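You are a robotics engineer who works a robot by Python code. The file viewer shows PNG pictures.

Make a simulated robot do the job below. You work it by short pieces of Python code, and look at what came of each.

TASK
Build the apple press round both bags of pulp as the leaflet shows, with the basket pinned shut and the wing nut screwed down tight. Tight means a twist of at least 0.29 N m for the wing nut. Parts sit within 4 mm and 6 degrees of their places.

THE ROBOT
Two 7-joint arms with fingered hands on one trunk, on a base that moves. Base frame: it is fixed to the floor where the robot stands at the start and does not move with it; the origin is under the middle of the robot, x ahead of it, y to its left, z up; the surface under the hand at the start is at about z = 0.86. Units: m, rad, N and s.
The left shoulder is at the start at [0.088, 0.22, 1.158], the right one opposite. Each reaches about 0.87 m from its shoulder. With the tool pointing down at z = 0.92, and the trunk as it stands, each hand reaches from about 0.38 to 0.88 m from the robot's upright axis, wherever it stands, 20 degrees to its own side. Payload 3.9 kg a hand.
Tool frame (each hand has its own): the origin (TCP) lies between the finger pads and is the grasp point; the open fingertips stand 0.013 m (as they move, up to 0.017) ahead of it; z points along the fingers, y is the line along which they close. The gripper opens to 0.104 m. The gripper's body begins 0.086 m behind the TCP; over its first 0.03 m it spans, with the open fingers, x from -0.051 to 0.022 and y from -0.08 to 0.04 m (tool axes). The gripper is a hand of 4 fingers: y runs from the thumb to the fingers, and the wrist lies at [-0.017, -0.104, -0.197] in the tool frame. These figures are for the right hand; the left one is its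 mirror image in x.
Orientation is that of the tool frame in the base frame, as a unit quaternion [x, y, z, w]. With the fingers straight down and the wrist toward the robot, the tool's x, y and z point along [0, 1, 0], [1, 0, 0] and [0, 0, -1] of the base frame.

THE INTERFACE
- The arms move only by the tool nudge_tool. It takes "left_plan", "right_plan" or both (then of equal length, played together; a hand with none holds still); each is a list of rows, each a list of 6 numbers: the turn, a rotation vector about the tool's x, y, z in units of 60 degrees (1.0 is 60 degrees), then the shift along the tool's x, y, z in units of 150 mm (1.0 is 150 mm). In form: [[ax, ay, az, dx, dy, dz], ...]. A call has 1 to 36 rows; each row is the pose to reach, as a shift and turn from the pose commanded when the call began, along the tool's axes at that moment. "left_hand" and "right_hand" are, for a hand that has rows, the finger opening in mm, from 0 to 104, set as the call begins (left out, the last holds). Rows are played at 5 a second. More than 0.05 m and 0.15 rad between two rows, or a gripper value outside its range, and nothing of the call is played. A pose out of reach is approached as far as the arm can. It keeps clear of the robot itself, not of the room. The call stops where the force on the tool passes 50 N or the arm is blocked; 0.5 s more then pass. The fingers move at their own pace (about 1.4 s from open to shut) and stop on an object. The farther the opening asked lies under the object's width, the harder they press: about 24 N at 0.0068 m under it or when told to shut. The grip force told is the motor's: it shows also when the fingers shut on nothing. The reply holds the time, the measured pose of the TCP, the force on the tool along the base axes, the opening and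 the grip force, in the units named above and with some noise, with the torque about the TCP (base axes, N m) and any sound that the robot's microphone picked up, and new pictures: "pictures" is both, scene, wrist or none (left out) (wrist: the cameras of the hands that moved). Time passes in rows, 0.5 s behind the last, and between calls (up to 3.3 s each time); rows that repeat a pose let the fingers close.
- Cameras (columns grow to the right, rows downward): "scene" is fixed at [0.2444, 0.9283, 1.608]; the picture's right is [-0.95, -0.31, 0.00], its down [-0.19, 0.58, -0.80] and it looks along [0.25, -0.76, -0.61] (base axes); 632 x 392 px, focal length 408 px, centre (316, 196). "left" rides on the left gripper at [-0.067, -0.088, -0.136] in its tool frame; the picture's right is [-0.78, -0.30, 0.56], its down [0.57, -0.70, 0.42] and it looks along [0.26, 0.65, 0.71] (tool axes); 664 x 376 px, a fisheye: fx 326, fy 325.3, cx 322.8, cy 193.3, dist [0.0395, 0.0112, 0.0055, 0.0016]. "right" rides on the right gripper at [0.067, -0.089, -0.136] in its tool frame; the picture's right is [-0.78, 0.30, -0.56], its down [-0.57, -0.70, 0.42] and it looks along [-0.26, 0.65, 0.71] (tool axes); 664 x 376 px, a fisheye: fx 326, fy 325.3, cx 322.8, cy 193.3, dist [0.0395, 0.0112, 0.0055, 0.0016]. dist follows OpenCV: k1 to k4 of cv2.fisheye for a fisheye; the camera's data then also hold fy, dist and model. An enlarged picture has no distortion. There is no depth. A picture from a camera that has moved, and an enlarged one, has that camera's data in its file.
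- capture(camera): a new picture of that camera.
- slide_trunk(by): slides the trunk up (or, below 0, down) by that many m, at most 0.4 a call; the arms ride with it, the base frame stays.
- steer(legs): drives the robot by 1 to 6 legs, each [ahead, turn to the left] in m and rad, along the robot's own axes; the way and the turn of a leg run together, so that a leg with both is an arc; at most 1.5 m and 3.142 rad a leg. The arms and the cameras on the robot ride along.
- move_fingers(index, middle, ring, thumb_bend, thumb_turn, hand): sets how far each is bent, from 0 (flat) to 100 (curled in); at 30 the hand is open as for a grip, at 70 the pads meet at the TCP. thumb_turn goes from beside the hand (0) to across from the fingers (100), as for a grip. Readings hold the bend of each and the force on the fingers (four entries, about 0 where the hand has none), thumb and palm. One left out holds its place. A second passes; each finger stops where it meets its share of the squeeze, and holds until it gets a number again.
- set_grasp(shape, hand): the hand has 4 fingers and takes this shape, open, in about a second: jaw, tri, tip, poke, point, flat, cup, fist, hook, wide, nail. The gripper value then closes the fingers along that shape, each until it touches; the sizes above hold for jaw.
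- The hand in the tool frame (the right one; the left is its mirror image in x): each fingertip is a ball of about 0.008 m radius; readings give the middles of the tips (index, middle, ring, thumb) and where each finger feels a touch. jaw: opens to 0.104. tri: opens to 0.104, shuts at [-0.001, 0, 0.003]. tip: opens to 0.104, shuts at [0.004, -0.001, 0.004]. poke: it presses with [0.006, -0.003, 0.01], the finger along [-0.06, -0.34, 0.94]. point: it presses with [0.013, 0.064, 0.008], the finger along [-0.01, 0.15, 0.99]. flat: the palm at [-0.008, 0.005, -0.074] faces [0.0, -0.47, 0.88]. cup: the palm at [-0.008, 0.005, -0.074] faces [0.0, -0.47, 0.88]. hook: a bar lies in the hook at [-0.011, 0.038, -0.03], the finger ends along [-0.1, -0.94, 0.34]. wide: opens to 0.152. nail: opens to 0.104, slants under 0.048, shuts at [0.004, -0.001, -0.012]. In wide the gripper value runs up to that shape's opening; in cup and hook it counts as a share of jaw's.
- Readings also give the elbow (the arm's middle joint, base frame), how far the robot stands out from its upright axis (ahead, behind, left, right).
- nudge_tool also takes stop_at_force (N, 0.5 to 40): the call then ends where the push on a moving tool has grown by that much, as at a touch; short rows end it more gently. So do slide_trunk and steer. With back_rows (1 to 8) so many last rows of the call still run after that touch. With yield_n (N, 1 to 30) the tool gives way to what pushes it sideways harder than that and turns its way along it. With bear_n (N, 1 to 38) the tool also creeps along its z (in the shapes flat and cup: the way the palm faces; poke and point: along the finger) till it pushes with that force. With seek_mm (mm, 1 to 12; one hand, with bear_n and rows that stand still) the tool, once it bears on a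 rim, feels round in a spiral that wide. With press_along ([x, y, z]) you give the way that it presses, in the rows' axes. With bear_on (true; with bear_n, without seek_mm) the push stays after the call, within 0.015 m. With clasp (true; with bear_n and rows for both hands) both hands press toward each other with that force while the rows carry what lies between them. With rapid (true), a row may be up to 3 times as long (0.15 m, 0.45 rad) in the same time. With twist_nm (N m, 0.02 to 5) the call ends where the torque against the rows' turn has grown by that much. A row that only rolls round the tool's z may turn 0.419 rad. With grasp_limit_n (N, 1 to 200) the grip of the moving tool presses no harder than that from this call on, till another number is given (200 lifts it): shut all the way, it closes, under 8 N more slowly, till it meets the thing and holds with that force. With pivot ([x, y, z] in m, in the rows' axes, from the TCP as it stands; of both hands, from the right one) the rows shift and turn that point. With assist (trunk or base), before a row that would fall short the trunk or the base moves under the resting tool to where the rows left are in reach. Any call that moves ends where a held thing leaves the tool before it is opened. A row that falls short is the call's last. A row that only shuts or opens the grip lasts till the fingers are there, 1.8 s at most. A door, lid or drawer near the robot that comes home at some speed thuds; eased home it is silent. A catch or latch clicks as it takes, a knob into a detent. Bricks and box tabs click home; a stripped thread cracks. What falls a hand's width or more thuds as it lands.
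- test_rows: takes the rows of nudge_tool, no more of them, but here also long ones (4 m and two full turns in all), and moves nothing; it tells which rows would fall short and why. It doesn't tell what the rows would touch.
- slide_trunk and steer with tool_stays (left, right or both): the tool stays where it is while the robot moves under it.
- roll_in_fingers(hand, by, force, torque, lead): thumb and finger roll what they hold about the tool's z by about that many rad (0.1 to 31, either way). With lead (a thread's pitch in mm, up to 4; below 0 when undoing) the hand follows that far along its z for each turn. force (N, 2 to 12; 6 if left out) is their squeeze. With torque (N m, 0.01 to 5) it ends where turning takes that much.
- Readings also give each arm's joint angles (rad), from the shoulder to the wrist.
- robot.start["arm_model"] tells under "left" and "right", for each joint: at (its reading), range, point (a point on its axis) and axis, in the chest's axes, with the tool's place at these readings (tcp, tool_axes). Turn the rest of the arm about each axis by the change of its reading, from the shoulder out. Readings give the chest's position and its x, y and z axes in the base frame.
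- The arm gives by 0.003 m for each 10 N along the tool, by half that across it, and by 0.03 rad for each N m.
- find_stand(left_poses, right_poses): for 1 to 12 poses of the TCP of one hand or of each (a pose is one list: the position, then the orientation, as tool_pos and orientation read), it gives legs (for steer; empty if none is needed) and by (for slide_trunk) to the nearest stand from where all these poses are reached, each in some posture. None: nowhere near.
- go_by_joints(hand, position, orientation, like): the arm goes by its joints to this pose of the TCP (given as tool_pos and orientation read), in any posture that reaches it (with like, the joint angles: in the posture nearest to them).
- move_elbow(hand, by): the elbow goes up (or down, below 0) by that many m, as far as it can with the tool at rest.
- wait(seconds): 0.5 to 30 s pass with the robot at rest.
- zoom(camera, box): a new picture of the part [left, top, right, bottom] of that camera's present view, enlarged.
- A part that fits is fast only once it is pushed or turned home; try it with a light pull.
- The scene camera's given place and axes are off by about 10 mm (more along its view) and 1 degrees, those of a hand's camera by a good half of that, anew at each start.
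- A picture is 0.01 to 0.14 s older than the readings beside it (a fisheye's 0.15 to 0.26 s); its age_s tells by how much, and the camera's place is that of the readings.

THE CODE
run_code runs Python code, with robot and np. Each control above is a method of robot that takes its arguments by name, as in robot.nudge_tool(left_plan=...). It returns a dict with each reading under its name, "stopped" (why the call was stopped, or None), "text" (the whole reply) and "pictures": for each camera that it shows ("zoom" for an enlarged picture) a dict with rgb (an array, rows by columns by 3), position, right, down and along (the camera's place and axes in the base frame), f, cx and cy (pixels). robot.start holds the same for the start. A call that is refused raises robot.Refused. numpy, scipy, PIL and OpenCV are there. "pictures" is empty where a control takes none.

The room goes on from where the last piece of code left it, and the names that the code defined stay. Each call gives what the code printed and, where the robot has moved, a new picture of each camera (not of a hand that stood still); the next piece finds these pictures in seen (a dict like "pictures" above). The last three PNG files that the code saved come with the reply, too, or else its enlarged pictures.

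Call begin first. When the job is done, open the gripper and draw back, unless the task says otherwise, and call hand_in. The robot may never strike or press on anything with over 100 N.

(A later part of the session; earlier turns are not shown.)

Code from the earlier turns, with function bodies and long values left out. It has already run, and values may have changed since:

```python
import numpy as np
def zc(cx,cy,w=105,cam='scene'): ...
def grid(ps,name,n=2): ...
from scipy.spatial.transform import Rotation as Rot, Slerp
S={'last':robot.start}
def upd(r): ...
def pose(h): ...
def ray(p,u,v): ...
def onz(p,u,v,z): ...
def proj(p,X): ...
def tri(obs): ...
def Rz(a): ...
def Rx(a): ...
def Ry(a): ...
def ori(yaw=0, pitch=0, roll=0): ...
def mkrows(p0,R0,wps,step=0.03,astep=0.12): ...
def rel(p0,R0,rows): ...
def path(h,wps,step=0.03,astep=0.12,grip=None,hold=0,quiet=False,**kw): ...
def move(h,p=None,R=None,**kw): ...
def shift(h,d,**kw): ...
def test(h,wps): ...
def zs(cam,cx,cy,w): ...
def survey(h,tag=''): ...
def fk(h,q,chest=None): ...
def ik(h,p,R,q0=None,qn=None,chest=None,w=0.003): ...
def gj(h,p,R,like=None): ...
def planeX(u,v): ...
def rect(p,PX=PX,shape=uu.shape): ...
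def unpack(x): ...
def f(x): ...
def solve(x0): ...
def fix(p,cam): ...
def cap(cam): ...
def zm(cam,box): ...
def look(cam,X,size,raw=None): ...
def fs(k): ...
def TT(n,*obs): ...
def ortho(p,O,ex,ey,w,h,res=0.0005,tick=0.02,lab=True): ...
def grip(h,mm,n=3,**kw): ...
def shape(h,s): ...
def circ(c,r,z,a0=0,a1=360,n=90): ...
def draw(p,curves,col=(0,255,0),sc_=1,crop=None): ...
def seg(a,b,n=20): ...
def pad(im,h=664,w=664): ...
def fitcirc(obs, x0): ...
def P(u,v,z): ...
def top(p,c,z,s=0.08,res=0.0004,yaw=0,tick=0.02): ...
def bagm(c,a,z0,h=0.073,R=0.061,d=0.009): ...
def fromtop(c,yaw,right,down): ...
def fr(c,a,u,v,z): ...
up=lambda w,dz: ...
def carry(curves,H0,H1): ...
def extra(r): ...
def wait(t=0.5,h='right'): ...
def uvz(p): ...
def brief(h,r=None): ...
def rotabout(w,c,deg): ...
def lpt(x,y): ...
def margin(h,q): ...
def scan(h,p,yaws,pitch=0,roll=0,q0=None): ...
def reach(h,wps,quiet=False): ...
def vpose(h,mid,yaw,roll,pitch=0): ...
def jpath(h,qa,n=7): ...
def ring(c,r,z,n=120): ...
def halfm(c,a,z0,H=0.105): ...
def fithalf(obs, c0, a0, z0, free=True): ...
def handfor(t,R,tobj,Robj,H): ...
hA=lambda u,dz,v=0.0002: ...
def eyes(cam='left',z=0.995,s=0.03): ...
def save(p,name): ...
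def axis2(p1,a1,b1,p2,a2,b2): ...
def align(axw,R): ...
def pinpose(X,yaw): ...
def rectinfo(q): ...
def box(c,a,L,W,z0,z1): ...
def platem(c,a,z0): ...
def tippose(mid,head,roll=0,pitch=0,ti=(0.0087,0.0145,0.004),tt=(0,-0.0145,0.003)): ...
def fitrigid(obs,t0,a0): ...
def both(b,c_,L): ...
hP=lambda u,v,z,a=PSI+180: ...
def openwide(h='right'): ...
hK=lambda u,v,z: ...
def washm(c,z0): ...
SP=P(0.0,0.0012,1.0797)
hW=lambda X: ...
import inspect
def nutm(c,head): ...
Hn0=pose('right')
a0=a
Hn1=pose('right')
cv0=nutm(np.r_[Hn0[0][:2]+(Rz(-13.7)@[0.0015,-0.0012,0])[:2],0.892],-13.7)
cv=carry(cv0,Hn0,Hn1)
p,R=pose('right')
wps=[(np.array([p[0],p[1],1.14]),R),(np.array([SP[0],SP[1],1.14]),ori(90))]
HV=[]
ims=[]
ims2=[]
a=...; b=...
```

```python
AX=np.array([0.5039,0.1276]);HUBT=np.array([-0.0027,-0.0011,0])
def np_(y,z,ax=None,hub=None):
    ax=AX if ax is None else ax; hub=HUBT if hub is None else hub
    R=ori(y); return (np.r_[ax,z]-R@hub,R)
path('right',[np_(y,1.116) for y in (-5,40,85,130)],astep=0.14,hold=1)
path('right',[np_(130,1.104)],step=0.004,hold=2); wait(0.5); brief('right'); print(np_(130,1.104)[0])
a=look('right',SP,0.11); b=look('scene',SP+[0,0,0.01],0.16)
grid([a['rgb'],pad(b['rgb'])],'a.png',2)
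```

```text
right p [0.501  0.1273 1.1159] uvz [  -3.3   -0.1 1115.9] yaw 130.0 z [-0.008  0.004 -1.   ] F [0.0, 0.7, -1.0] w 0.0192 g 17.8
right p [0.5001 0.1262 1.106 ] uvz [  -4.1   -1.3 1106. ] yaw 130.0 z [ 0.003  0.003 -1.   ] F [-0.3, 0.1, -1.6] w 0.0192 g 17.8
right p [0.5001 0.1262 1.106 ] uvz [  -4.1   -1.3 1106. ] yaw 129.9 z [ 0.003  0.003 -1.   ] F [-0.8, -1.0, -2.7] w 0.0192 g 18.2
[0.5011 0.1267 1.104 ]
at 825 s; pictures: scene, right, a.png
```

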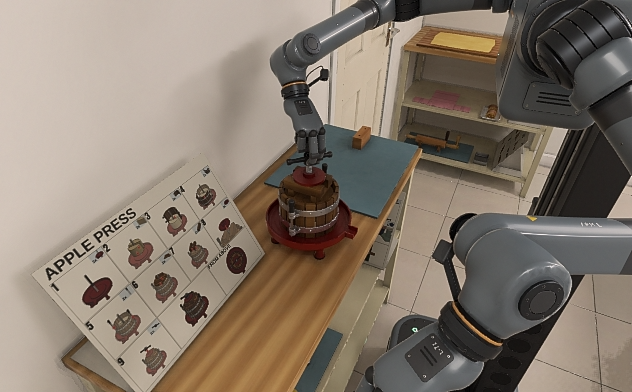

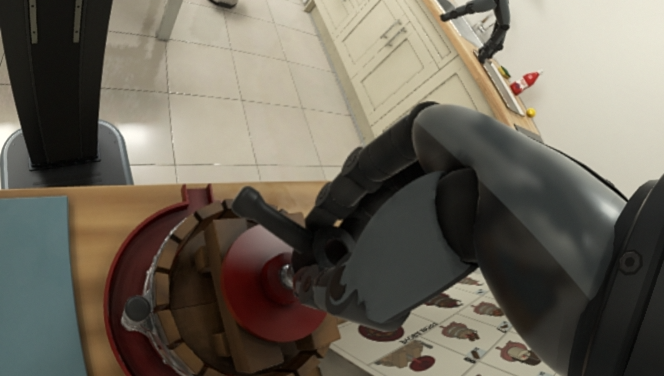

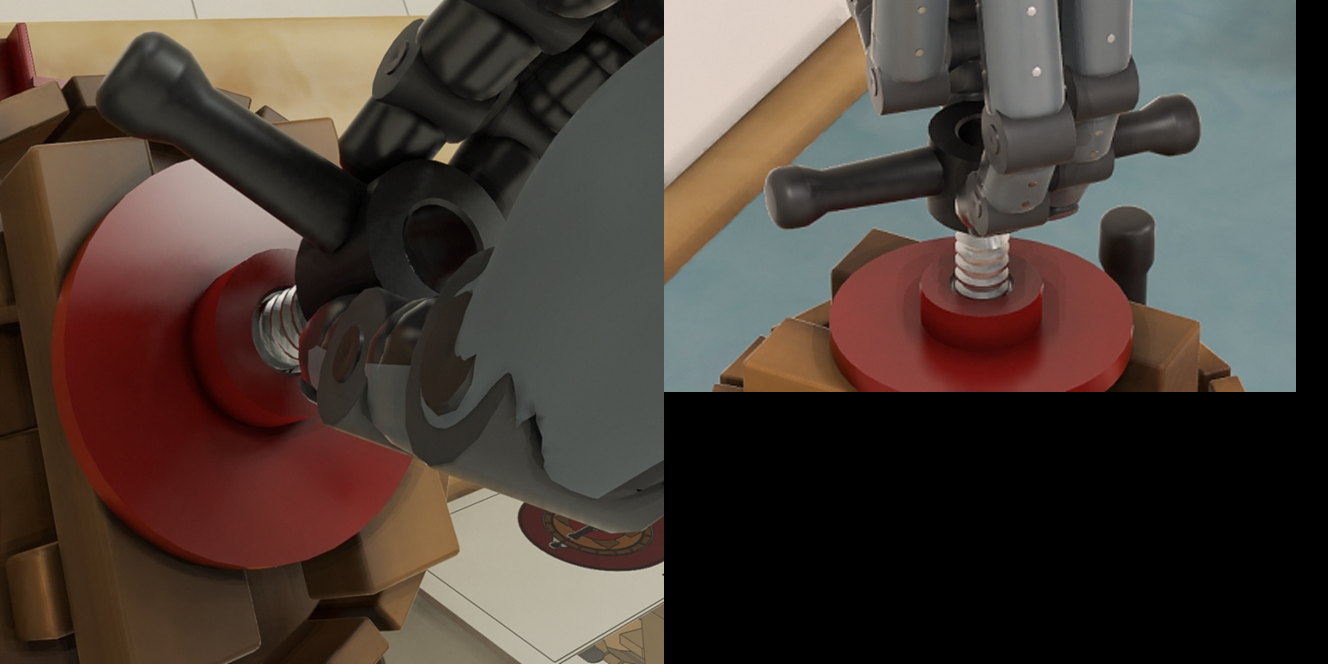

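```python
H=pose('right')
print(S['last']['right_fingertips'],S['last']['right_finger forces'])
ims=[top(a,H[0],H[0][2]+0.0069,s=0.03,res=0.0001,yaw=40,tick=0.005),
     top(a,H[0],1.063,s=0.03,res=0.0001,yaw=40,tick=0.005),
     top(HV[0][2],HV[0][1][0],HV[0][1][0][2]+0.0069,s=0.03,res=0.0001,yaw=40,tick=0.005)]
grid(ims,'a.png',3)
```

```text
[[0.0086, 0.0168, 0.0046], [-0.0112, 0.0186, 0.004], [-0.0301, -0.0041, -0.0645], [0.0003, -0.0194, 0.0016]] [5.9, 10.5, 0.0, 0.0, 15.6, 0.0]
at 825 s; pictures: a.png
```

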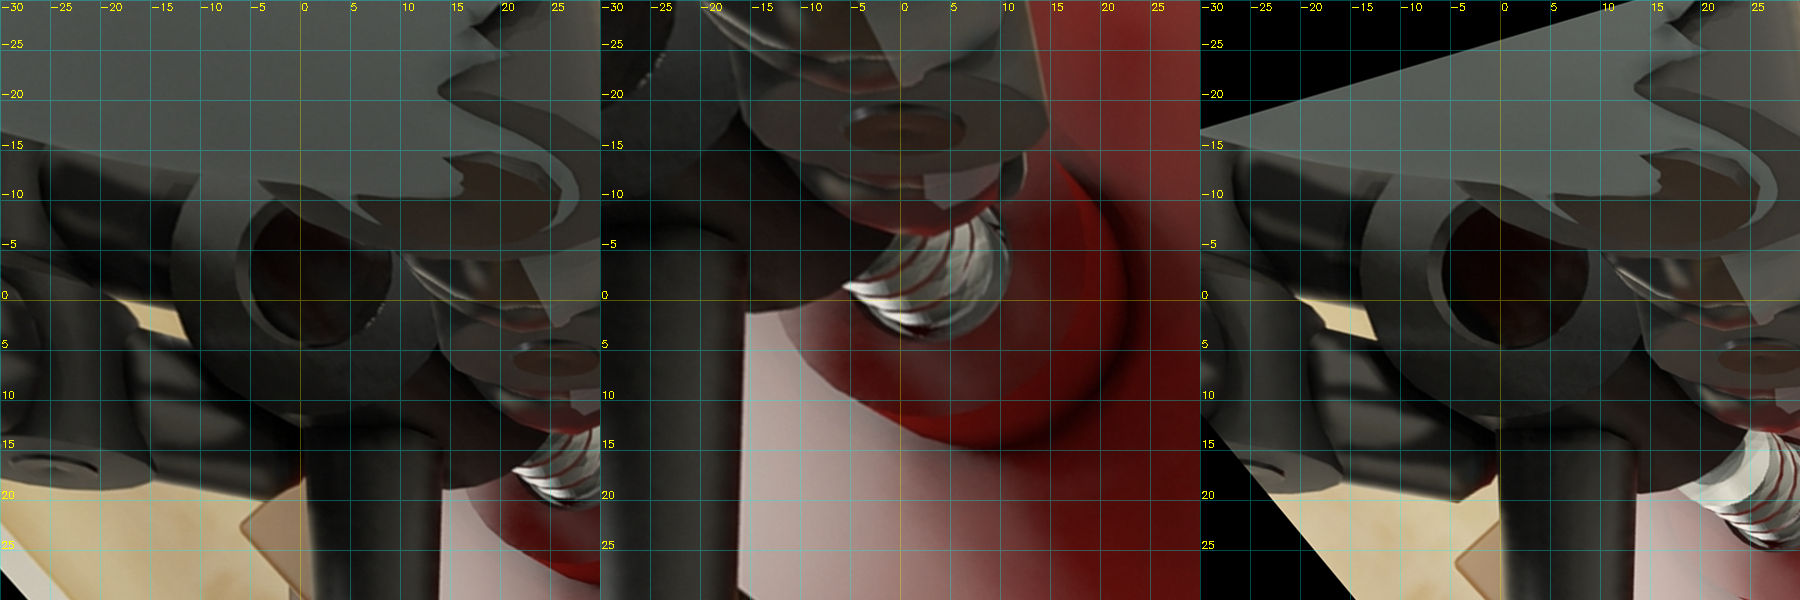

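```python
HUBT=np.array([-0.0032,-0.0017,0])
r=shift('right',[0.0006,-0.0002,-0.022],step=0.001,stop_at_force=3)
print(r['stopped'])
print(wait(1.0)); brief('right'); print(S['last']['right_ft_torque'])
a=look('right',SP,0.11); b=look('scene',SP+[0,0,0.005],0.16)
grid([a['rgb'],pad(b['rgb'])],'a.png',2)
```

```text
right p [0.5026 0.1248 1.0949] uvz [  -1.4   -2.3 1094.9] yaw 130.0 z [-0.001  0.008 -1.   ] F [-0.5, -0.4, -0.7] w 0.0191 g 17.9
   >> stopped in row 12 (right hand): the force on the tool changed by as much as was asked; the commanded pose now lies on the row's line, as far along as the tool got
stopped in row 12 (right hand): the force on the tool changed by as much as was asked; the commanded pose now lies on the row's line, as far along as the tool got
[-0.52 -0.91  0.05]
right p [0.5026 0.1248 1.0949] uvz [  -1.4   -2.3 1094.9] yaw 130.0 z [-0.001  0.008 -1.   ] F [-1.1, -0.6, 0.2] w 0.0191 g 18.2
[0.07, 0.03, -0.03]
at 828 s; pictures: scene, right, a.png
```

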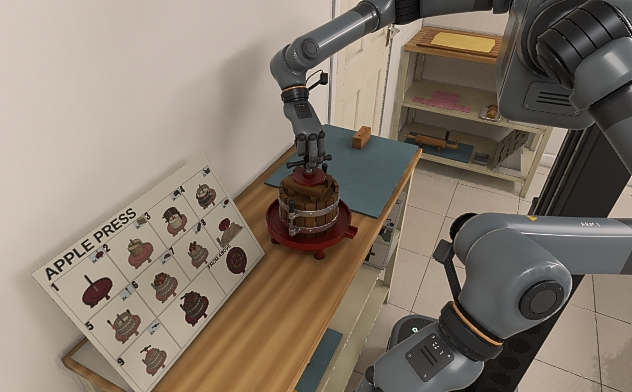

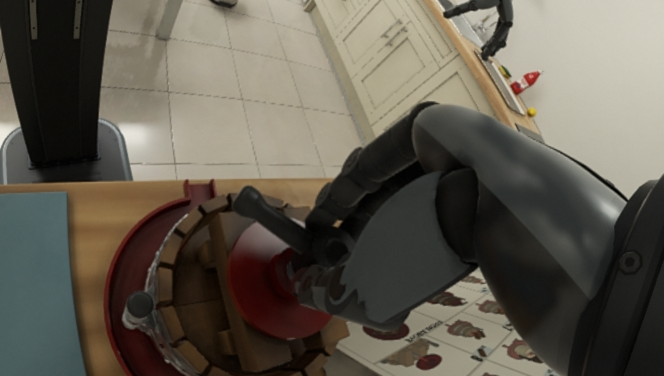

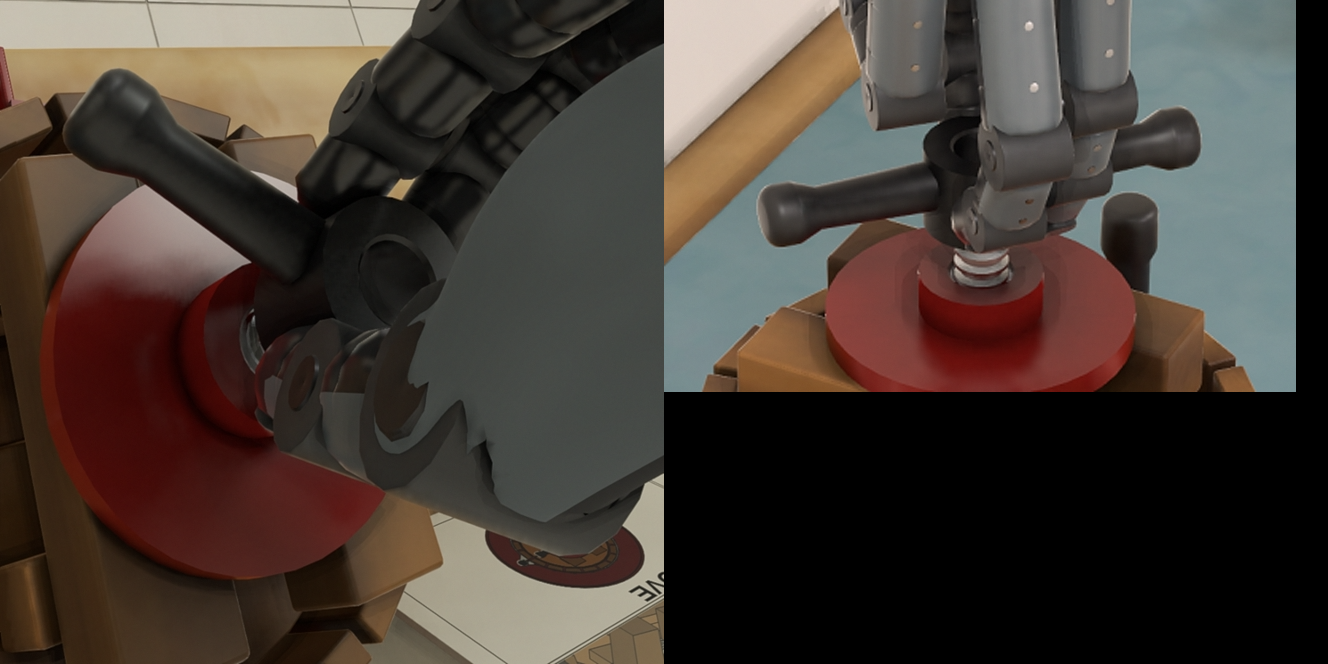

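```python
def ft(t=0.6):
    F=wait(t); return F,np.array(S['last']['right_ft_torque'])
F=np.array([-0.52,-0.91,0.05])
for i in range(6):
    d=np.r_[np.clip(F[:2]*0.0005,-0.0007,0.0007),-0.0007]
    shift('right',d,hold=1,quiet=True)
    F,Tq=ft(0.8); print(pose('right')[0],F,Tq)
    if F[2]>3.0: break
a=look('right',SP,0.11); b=look('scene',SP+[0,0,0.005],0.16)
grid([a['rgb'],pad(b['rgb'])],'a.png',2)
```

```text
[0.5026 0.1248 1.0949] [-0.29 -0.6   0.01] [ 0.03  0.04 -0.01]
[0.5024 0.1249 1.0945] [-0.46 -0.16  2.74] [ 0.07  0.02 -0.04]
[0.5024 0.1248 1.0945] [-0.05 -0.36  2.01] [ 0.11  0.04 -0.02]
[0.5013 0.1248 1.0949] [ 0.04 -1.07  4.61] [ 0.07  0.03 -0.06]
at 834 s; pictures: scene, a.png
```

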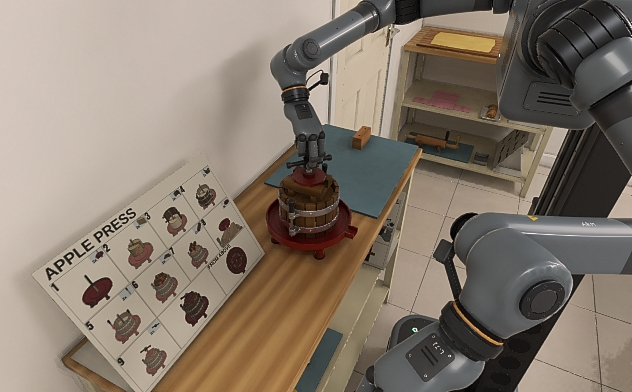

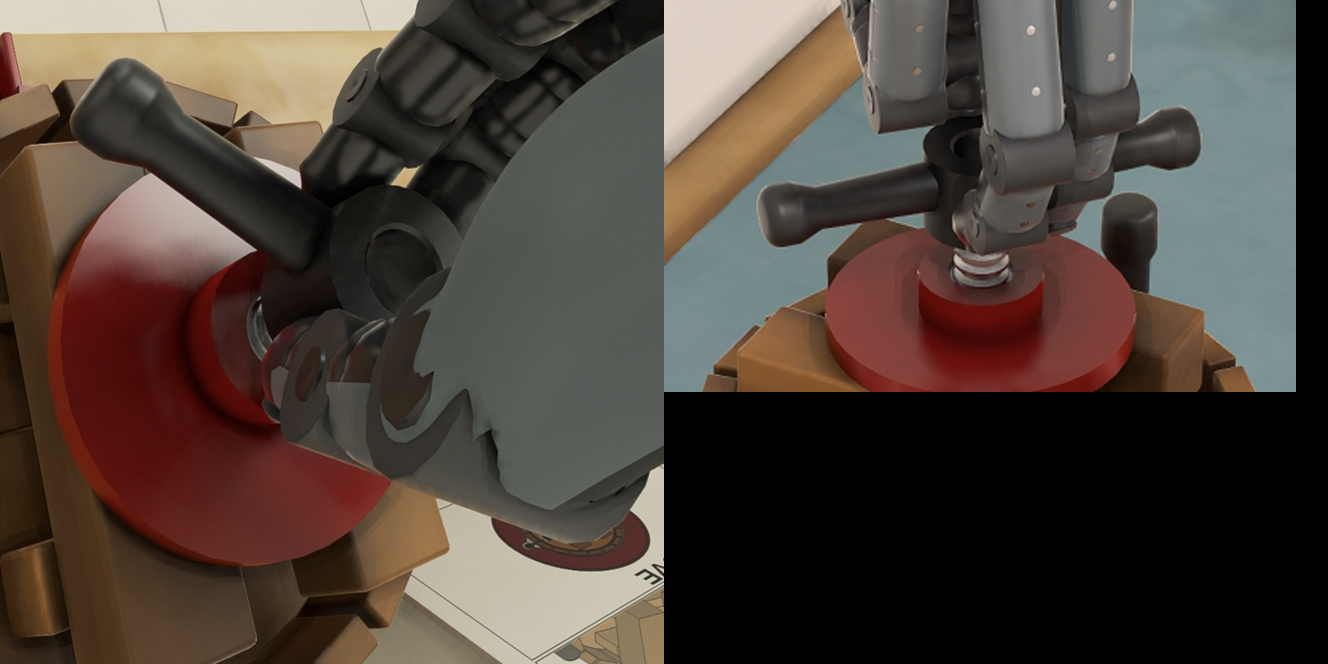

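```python
shift('right',[0,0,0.0008],hold=1,quiet=True);F,Tq=ft(0.8);print('base',pose('right')[0],F,Tq)
for d in ([0,-0.0015,0],[0,0.0015,0],[0,0.0015,0],[0,-0.0015,0],[0.0015,0,0],[-0.0015,0,0],[-0.0015,0,0],[0.0015,0,0]):
    shift('right',d,hold=1,quiet=True);F,Tq=ft(0.8);print(d,pose('right')[0],F,Tq)
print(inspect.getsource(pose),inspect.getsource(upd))
```

```text
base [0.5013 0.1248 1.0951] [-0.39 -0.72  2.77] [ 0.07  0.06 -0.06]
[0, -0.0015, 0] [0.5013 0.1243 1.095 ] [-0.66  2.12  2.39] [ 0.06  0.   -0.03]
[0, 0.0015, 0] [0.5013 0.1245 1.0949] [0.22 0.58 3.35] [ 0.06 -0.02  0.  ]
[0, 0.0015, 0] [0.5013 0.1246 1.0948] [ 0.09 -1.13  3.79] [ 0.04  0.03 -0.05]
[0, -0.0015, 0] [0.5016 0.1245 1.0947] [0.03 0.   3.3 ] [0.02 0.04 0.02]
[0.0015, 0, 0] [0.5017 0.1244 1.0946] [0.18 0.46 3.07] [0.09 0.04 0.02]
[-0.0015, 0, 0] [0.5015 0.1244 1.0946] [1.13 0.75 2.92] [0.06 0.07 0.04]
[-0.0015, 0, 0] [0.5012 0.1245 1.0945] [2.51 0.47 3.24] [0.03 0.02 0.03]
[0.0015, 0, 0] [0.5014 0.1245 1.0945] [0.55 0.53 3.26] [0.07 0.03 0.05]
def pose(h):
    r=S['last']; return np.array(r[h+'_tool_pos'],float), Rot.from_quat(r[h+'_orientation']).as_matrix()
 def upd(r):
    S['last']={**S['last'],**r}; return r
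at 846 s; pictures: scene
```

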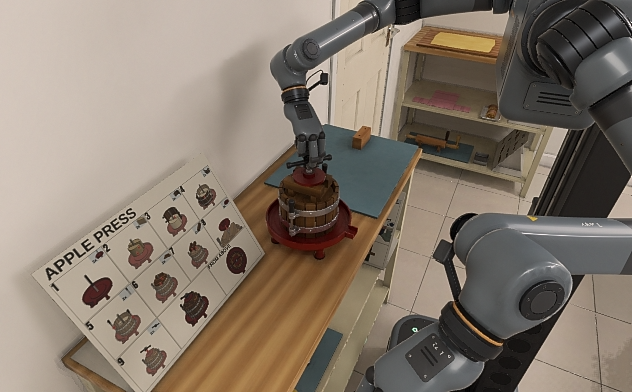

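```python
H=pose('right')
a=look('right',SP+[0,0,-0.005],0.12)
ims=[top(a,H[0],H[0][2]+0.0069,s=0.03,res=0.0001,yaw=40,tick=0.005),
     top(a,H[0],1.063,s=0.03,res=0.0001,yaw=40,tick=0.005),
     top(a,H[0],1.052,s=0.06,res=0.0002,yaw=40,tick=0.01)]
ims=[np.clip(255*(i/255.)**0.6,0,255) for i in ims]
grid(ims,'a.png',3)
```

```text
at 846 s; pictures: a.png
```

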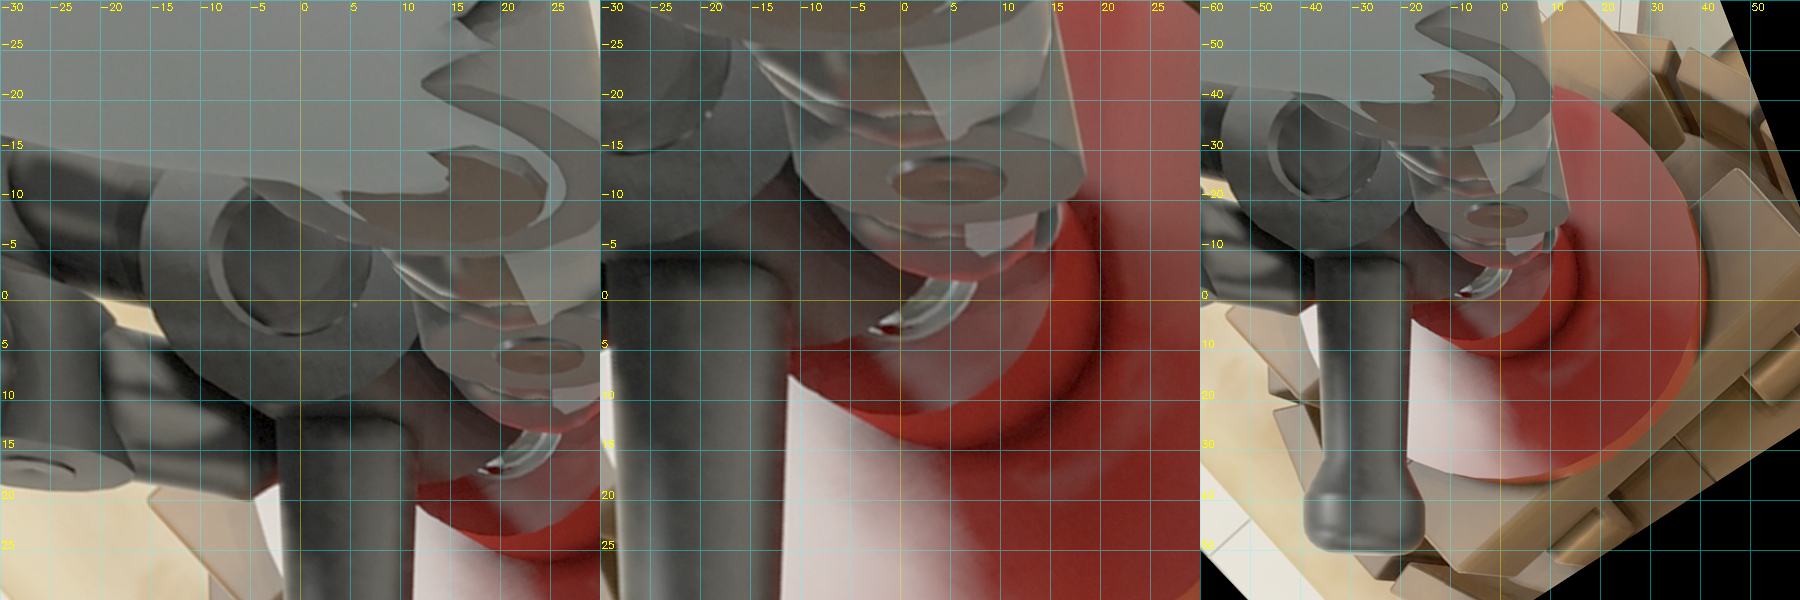

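```python
def turn(deg,hub,step=7.5,bear=None,lead=0.004,hold=1,**kw):
    n=int(np.ceil(abs(deg)/step))
    rows=[[0,0,deg*(k+1)/n/60,0,0,(0 if bear else lead*deg*(k+1)/n/360/0.15)] for k in range(n)]
    rows+=[rows[-1]]*hold
    if bear: kw['bear_n']=bear
    r=upd(robot.nudge_tool(right_plan=rows,pivot=list(map(float,hub)),**kw));extra(r);brief('right')
    print('   Tq',r['right_ft_torque'],'ff',r['right_finger forces'],'j',r['right_joint angles'])
    return r
HUBT=np.array([-0.004,0.0005,0])
r=turn(45,HUBT,bear=4,twist_nm=0.25)
print(ft(0.8))
if not r['stopped']:
    r=turn(45,HUBT,bear=4,twist_nm=0.25)
    print(ft(0.8))
a=look('right',SP,0.11); b=look('scene',SP+[0,0,0.005],0.16)
grid([a['rgb'],pad(b['rgb'])],'a.png',2)
```

```text
right p [0.4992 0.1289 1.0944] uvz [  -5.3    1.2 1094.4] yaw 85.1 z [ 0.006  0.002 -1.   ] F [-0.2, 0.3, 1.5] w 0.0201 g 17.8
   Tq [0.02, 0.01, 0.06] ff [6.7, 10.6, 0.0, 0.0, 15.1, 0.1] j [1.461, 0.571, -1.67, 1.71, 1.524, -0.513, -0.07]
(array([-0.27, -0.24,  2.57]), array([0.03, 0.  , 0.02]))
right p [0.501  0.1318 1.0946] uvz [  -4.     4.4 1094.6] yaw 39.9 z [ 0.008  0.003 -1.   ] F [-1.2, 1.5, 2.7] w 0.0206 g 17.6
   Tq [-0.02, -0.02, 0.05] ff [7.1, 11.4, 0.0, 0.1, 15.4, 0.0] j [1.223, 0.536, -1.571, 1.831, 0.585, -0.939, 1.19]
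(array([-0.35,  1.85,  2.73]), array([ 0.04, -0.02,  0.05]))
at 851 s; pictures: scene, right, a.png
```

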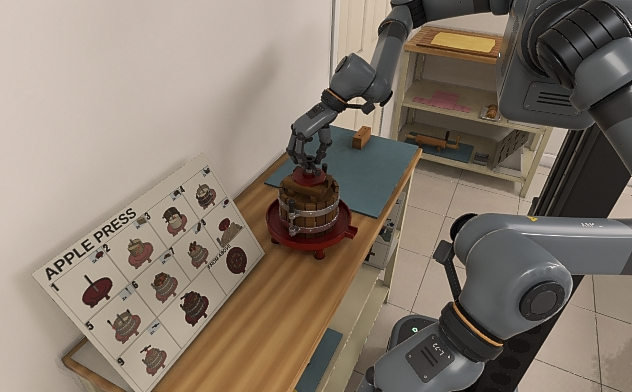

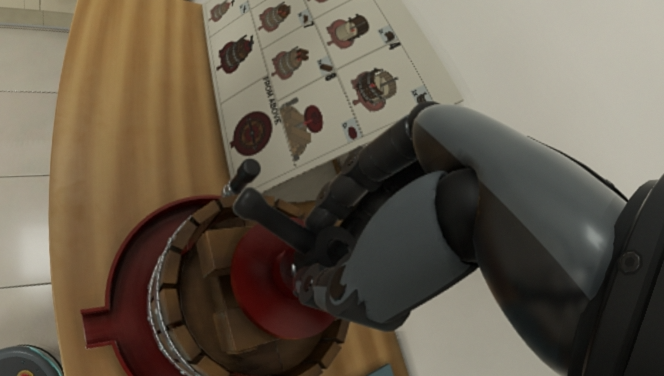

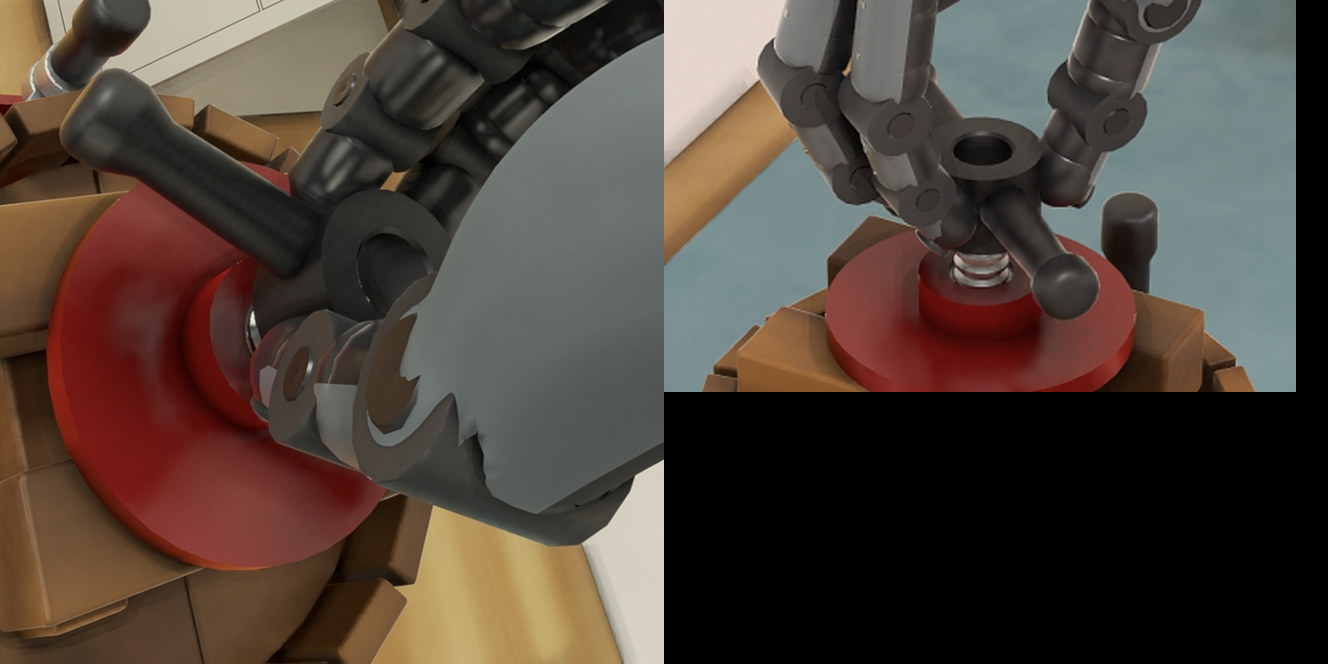

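```python
b0=b
p,R=pose('right')
ok=reach('right',[np_(y,p[2],hub=HUBT) for y in (20,0,-25,-50)])
if ok:
    r=turn(45,HUBT,bear=4,twist_nm=0.25)
    print(ft(0.8))
    if not r['stopped']:
        r=turn(45,HUBT,bear=4,twist_nm=0.25)
        print(ft(0.8))
a=look('right',SP,0.11); b=look('scene',SP+[0,0,0.005],0.16)
grid([a['rgb'],pad(b['rgb'])],'a.png',2)
```

```text
every row is in reach
right p [0.503  0.1327 1.0926] uvz [  -2.1    5.5 1092.6] yaw -5.0 z [ 0.006  0.003 -1.   ] F [2.7, 3.0, 3.1] w 0.0205 g 17.9
   Tq [-0.03, -0.08, 0.06] ff [8.0, 11.9, 0.0, 0.0, 15.1, 0.1] j [1.124, 0.278, -1.47, 1.689, 0.469, -1.555, 1.798]
(array([1.99, 2.93, 2.98]), array([-0.01, -0.04,  0.02]))
right p [0.5076 0.1334 1.0927] uvz [   2.3    6.9 1092.7] yaw -50.1 z [ 0.008  0.001 -1.   ] F [2.7, 3.4, 3.2] w 0.0206 g 18.4
   Tq [0.0, -0.02, 0.08] ff [7.5, 10.8, 0.1, 0.0, 16.1, 0.0] j [1.07, -0.054, -1.3, 1.286, 0.513, -1.979, 2.285]
(array([3.43, 2.69, 2.69]), array([-0.03,  0.01,  0.04]))
at 856 s; pictures: scene, right, a.png
```

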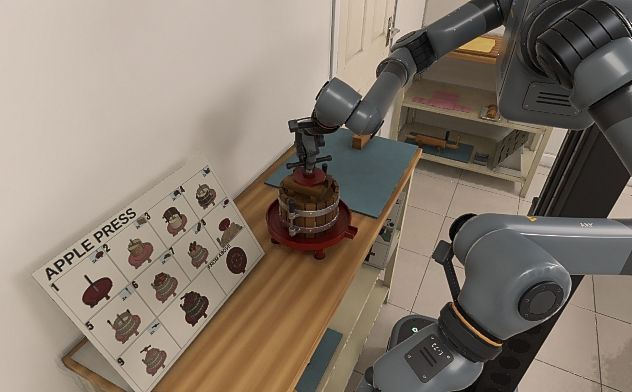

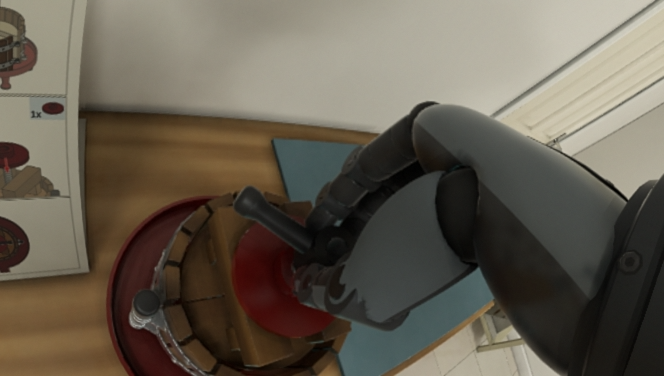

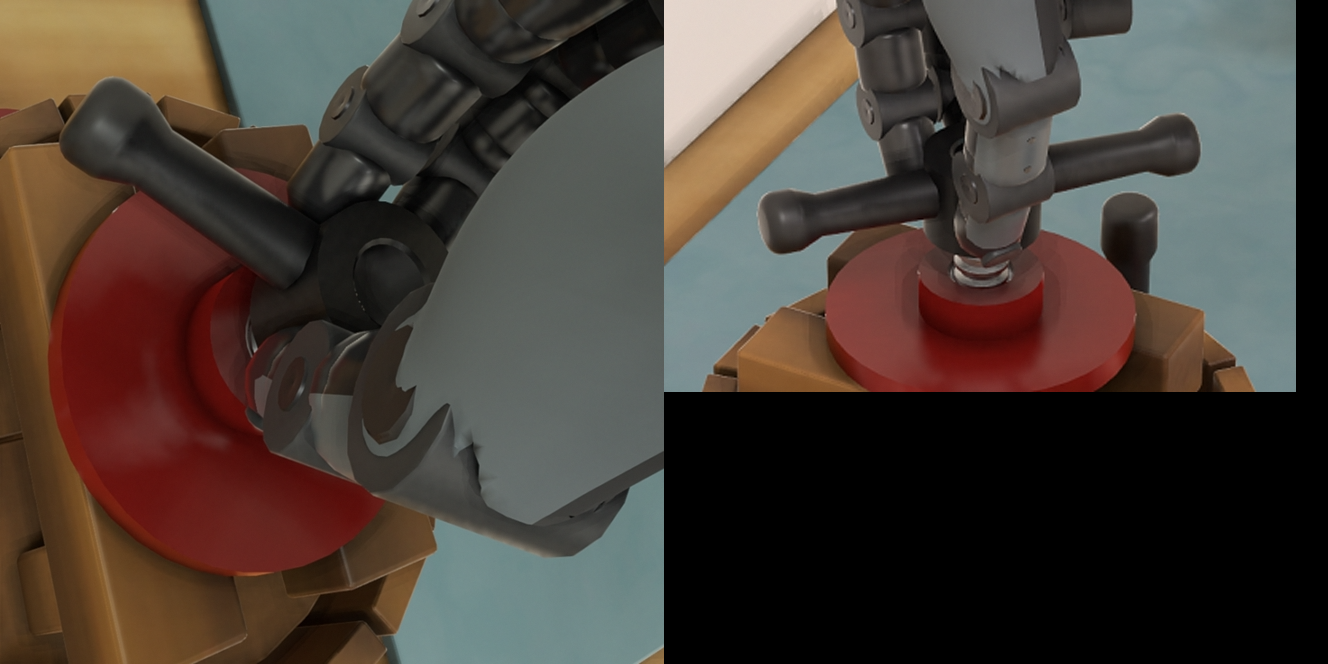

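```python
shift('right',[0.002,0.0016,0.001],hold=1,quiet=True);print(pose('right')[0],ft(0.8))
for i in range(4):
    shift('right',[0,0,0.0008],hold=1,quiet=True);F,Tq=ft(0.8);print(pose('right')[0],F,Tq)
    if F[2]<-3.5: break
```

```text
[0.508  0.1338 1.0929] (array([-0.26,  0.22,  1.25]), array([-0.04, -0.02, -0.08]))
[0.5076 0.1327 1.0936] [-0.7  -0.42 -1.71] [-0.02 -0.02 -0.04]
[0.5078 0.1328 1.0933] [-1.21 -0.79 -4.78] [-0.01 -0.02 -0.03]
at 860 s; pictures: scene
```

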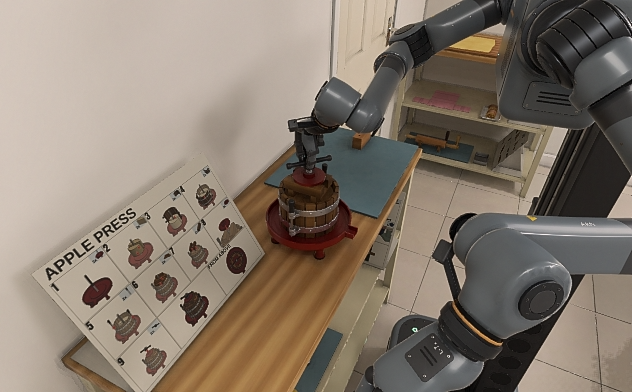

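```python
shift('right',[-0.0004,-0.0003,-0.0012],hold=1,quiet=True);print(ft(0.6))
HUBT=np.array([-0.003,0,0]);AX=np.array([0.5042,0.1275])
ZG=[1.0928]   # TCP height for a grip at the present nut height
def letgo():
    grip('right',44,5)
    shift('right',[0,0,0.036],step=0.012,quiet=True)
def back(y1):
    p,R=pose('right');y0=np.degrees(np.arctan2(-R[0,0],R[1,0]))
    wps=[np_(y,p[2]) for y in np.linspace(y0,y1,9)[1:]]
    assert reach('right',wps,quiet=True)
    path('right',wps,astep=0.14,hold=1,quiet=True)
    path('right',[np_(y1,ZG[0]+0.026)],step=0.01,hold=2,quiet=True)
def shot(y1):
    H=pose('right');a=look('right',np.r_[AX,ZG[0]+0.003],0.15)
    return np.clip(255*(top(a,H[0],ZG[0]+0.007,s=0.06,res=0.0002,yaw=y1-90,tick=0.01)/255.)**0.7,0,255)
letgo(); back(130); brief('right'); print(S['last']['right_joint angles'])
b=look('scene',SP+[0,0,0.005],0.16)
grid([pad(shot(130)),pad(b['rgb'])],'a.png',2)
```

```text
(array([-1.23,  0.29, -2.92]), array([-0.03, -0.03, -0.03]))
  w 0.0442 g 0.1 ff [0.0, 0.0, 0.1, 0.0, 0.0, 0.0] tips [[0.009, 0.029, 0.004], [-0.011, 0.03, 0.004], [-0.03, -0.007, -0.055], [-0.0, -0.031, 0.003]] F [-0.16, 0.28, -0.21] None
Traceback (most recent call last):
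  File "code143", line 16, in <module>
    letgo(); back(130); brief('right'); print(S['last']['right_joint angles'])
             ~~~~^^^^^
  File "code143", line 10, in back
    assert reach('right',wps,quiet=True)
           ~~~~~^^^^^^^^^^^^^^^^^^^^^^^^
AssertionError
at 865 s; pictures: scene, right
```

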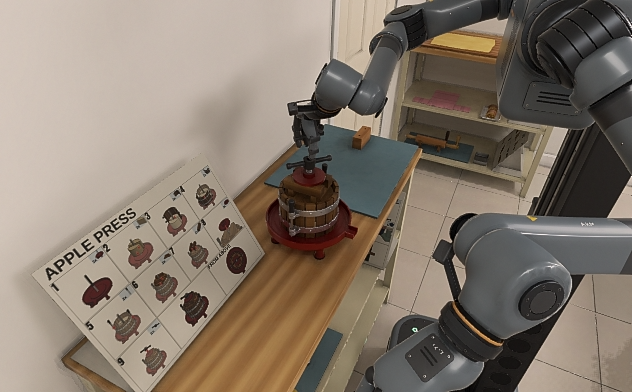

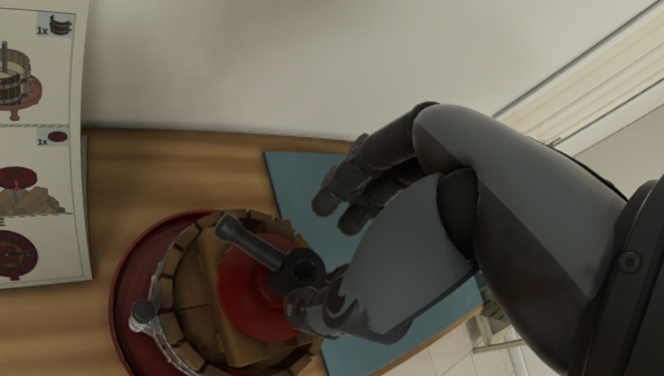

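```python
p,R=pose('right');print(S['last']['right_joint angles'])
reach('right',[np_(y,p[2]) for y in np.linspace(-50,130,9)[1:]])
reach('right',[np_(y,p[2]) for y in np.linspace(-50,120,9)[1:]])
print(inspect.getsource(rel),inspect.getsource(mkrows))
```

```text
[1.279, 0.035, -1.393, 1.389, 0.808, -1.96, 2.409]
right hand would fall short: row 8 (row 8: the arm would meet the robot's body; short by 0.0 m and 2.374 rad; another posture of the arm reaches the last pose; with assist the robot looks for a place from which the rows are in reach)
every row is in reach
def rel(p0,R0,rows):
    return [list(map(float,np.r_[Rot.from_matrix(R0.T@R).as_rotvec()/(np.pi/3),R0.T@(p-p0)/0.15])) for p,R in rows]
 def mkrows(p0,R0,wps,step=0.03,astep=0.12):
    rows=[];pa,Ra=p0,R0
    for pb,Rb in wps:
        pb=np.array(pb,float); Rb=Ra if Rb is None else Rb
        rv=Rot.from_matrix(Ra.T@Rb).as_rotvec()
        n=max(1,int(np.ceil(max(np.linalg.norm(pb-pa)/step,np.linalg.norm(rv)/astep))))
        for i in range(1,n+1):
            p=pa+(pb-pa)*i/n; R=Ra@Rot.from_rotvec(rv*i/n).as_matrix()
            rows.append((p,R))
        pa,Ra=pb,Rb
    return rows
at 865 s; pictures: scene
```

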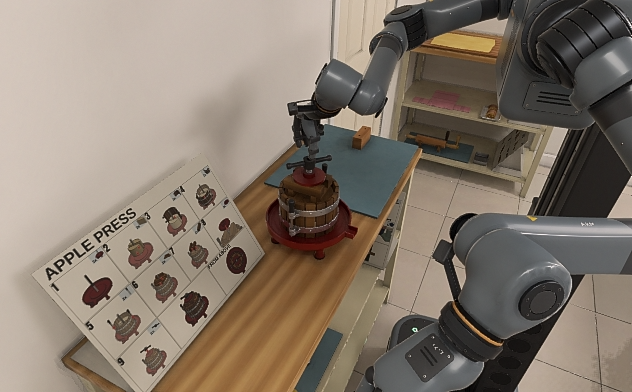

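```python
def back(y1):
    p,R=pose('right');y0=np.degrees(np.arctan2(-R[0,0],R[1,0]));ym=(y0+y1)/2
    for ya,yb in ((y0,ym),(ym,y1)):
        wps=[np_(y,p[2]) for y in np.linspace(ya,yb,5)[1:]]
        assert reach('right',wps,quiet=True)
        path('right',wps,astep=0.14,quiet=True)
    path('right',[np_(y1,ZG[0]+0.026)],step=0.01,hold=2,quiet=True)
back(130); brief('right'); print(S['last']['right_joint angles'])
b=look('scene',SP+[0,0,0.005],0.16)
grid([pad(shot(130)),pad(b['rgb'])],'a.png',2)
```

```text
right p [0.5024 0.1253 1.1192] uvz [  -1.6   -1.9 1119.2] yaw 129.5 z [ 0.    -0.006 -1.   ] F [0.0, -0.2, 0.0] w 0.0442 g 0.1
[1.408, 0.349, -1.379, 1.246, 2.091, -1.168, -1.272]
at 871 s; pictures: scene, right, a.png
```

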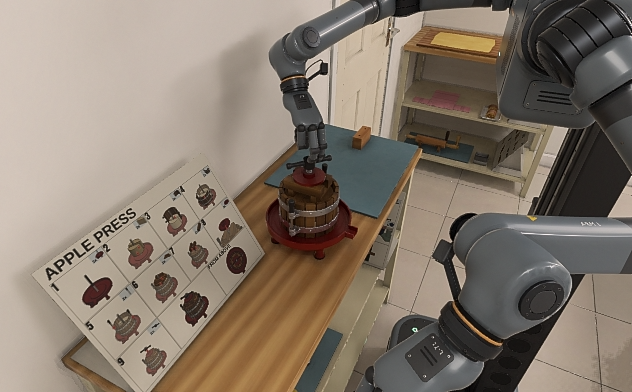

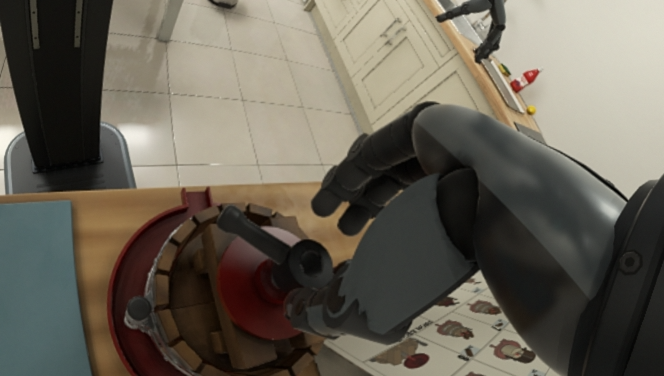

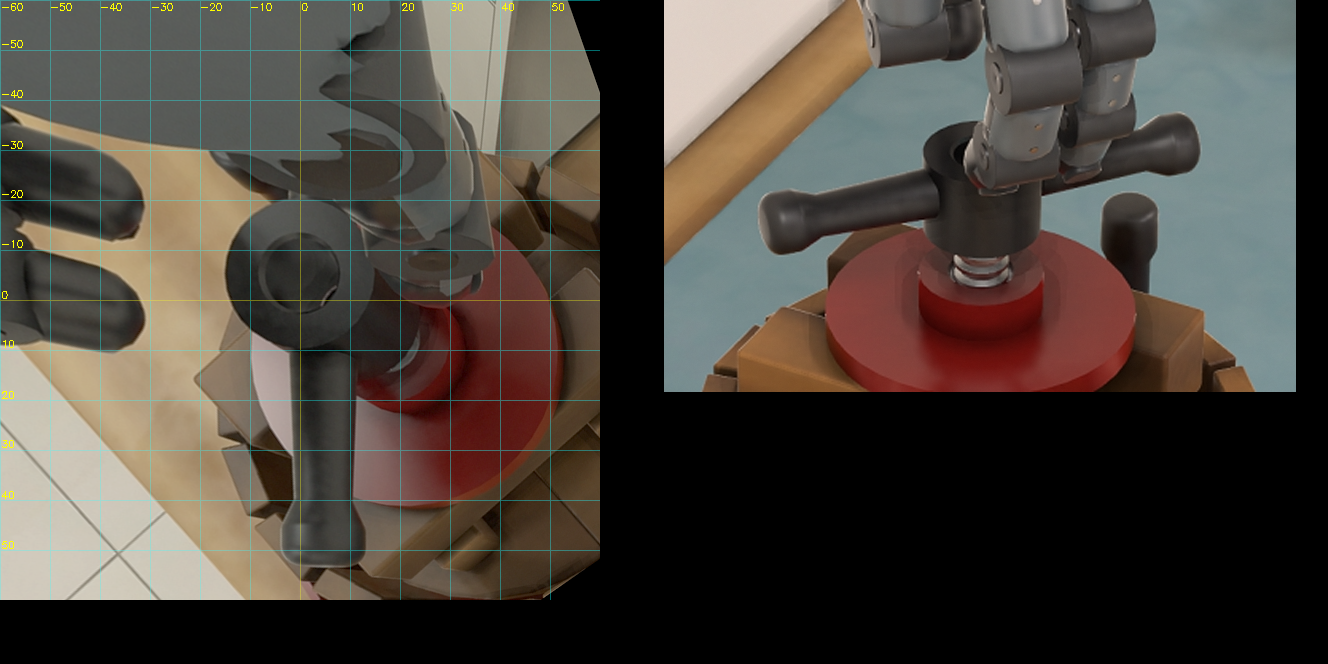

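```python
def take(dt=(0,0)):
    p,R=pose('right')
    q=p+R@np.array([dt[0],dt[1],0]);q[2]=ZG[0]
    r=path('right',[(q,R)],step=0.005,hold=1,quiet=True,stop_at_force=5)
    assert not r['stopped']
    grip('right',0,7,grasp_limit_n=18)
    F,Tq=ft(0.5);print('took',pose('right')[0],F,Tq)
    if np.linalg.norm(F[:2])>1.5:
        shift('right',np.r_[np.clip(F[:2]/1800,-0.003,0.003),0],hold=1,quiet=True);F,Tq=ft(0.5);print('eased',pose('right')[0],F,Tq)
def stroke(deg=180,tw=0.2,drift=(0.002,0.0018),step=7.5,bear=2.0,parts=2):
    tot=0
    for j in range(parts):
        p,R=pose('right');d=R.T@np.r_[drift,0]*deg/180/parts/0.15
        n=int(np.ceil(deg/parts/step))
        rows=[[0,0,deg/parts*(k+1)/n/60,d[0]*(k+1)/n,d[1]*(k+1)/n,0] for k in range(n)];rows+=[rows[-1]]
        rows=[[float(x) for x in r_] for r_ in rows]
        r=upd(robot.nudge_tool(right_plan=rows,pivot=list(map(float,HUBT)),bear_n=bear,twist_nm=tw));extra(r);brief('right')
        print('   Tq',r['right_ft_torque'],'ff',r['right_finger forces'],'j',r['right_joint angles'])
        da=np.degrees(Rot.from_matrix(R.T@pose('right')[1]).as_rotvec()[2]);tot+=da
        if r['stopped']: break
    ZG[0]-=0.004*tot/360
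    return r
take((-0.0025,0)); r=stroke(); print(ft(0.5),ZG)
a=look('right',SP,0.13);b=look('scene',SP+[0,0,0.005],0.16)
grid([a['rgb'],pad(b['rgb'])],'a.png',2)
```

```text
w 0.0221 g 13.2 ff [7.0, 5.1, 0.1, 0.0, 10.5, 0.0] tips [[0.009, 0.019, 0.004], [-0.01, 0.018, 0.004], [-0.03, -0.006, -0.064], [0.001, -0.02, 0.003]] F [-0.28, 0.62, -0.08] None
took [0.5047 0.1282 1.0929] [-0.53  0.84 -0.07] [ 0.02  0.03 -0.06]
right p [0.5042 0.1296 1.0908] uvz [  -0.5    2.7 1090.8] yaw 39.7 z [-0.001 -0.006 -1.   ] F [-3.3, -6.3, 2.0] w 0.0211 g 18.5
   Tq [0.0, 0.02, 0.04] ff [7.8, 6.3, 0.1, 0.1, 17.9, 0.0] j [1.276, 0.527, -1.625, 1.803, 0.613, -0.902, 1.223]
right p [0.5072 0.1292 1.0901] uvz [   2.5    2.7 1090.1] yaw -50.1 z [ 0.003 -0.008 -1.   ] F [-12.2, -7.9, 2.7] w 0.0211 g 17.9
   Tq [-0.06, 0.06, 0.05] ff [6.3, 10.2, 0.0, 0.0, 15.3, 0.2] j [1.112, -0.049, -1.344, 1.26, 0.588, -1.943, 2.309]
(array([-11.35,  -8.42,   2.46]), array([-0.04,  0.04,  0.04])) [np.float64(1.0908056492846638)]
at 882 s; pictures: scene, right, a.png
```

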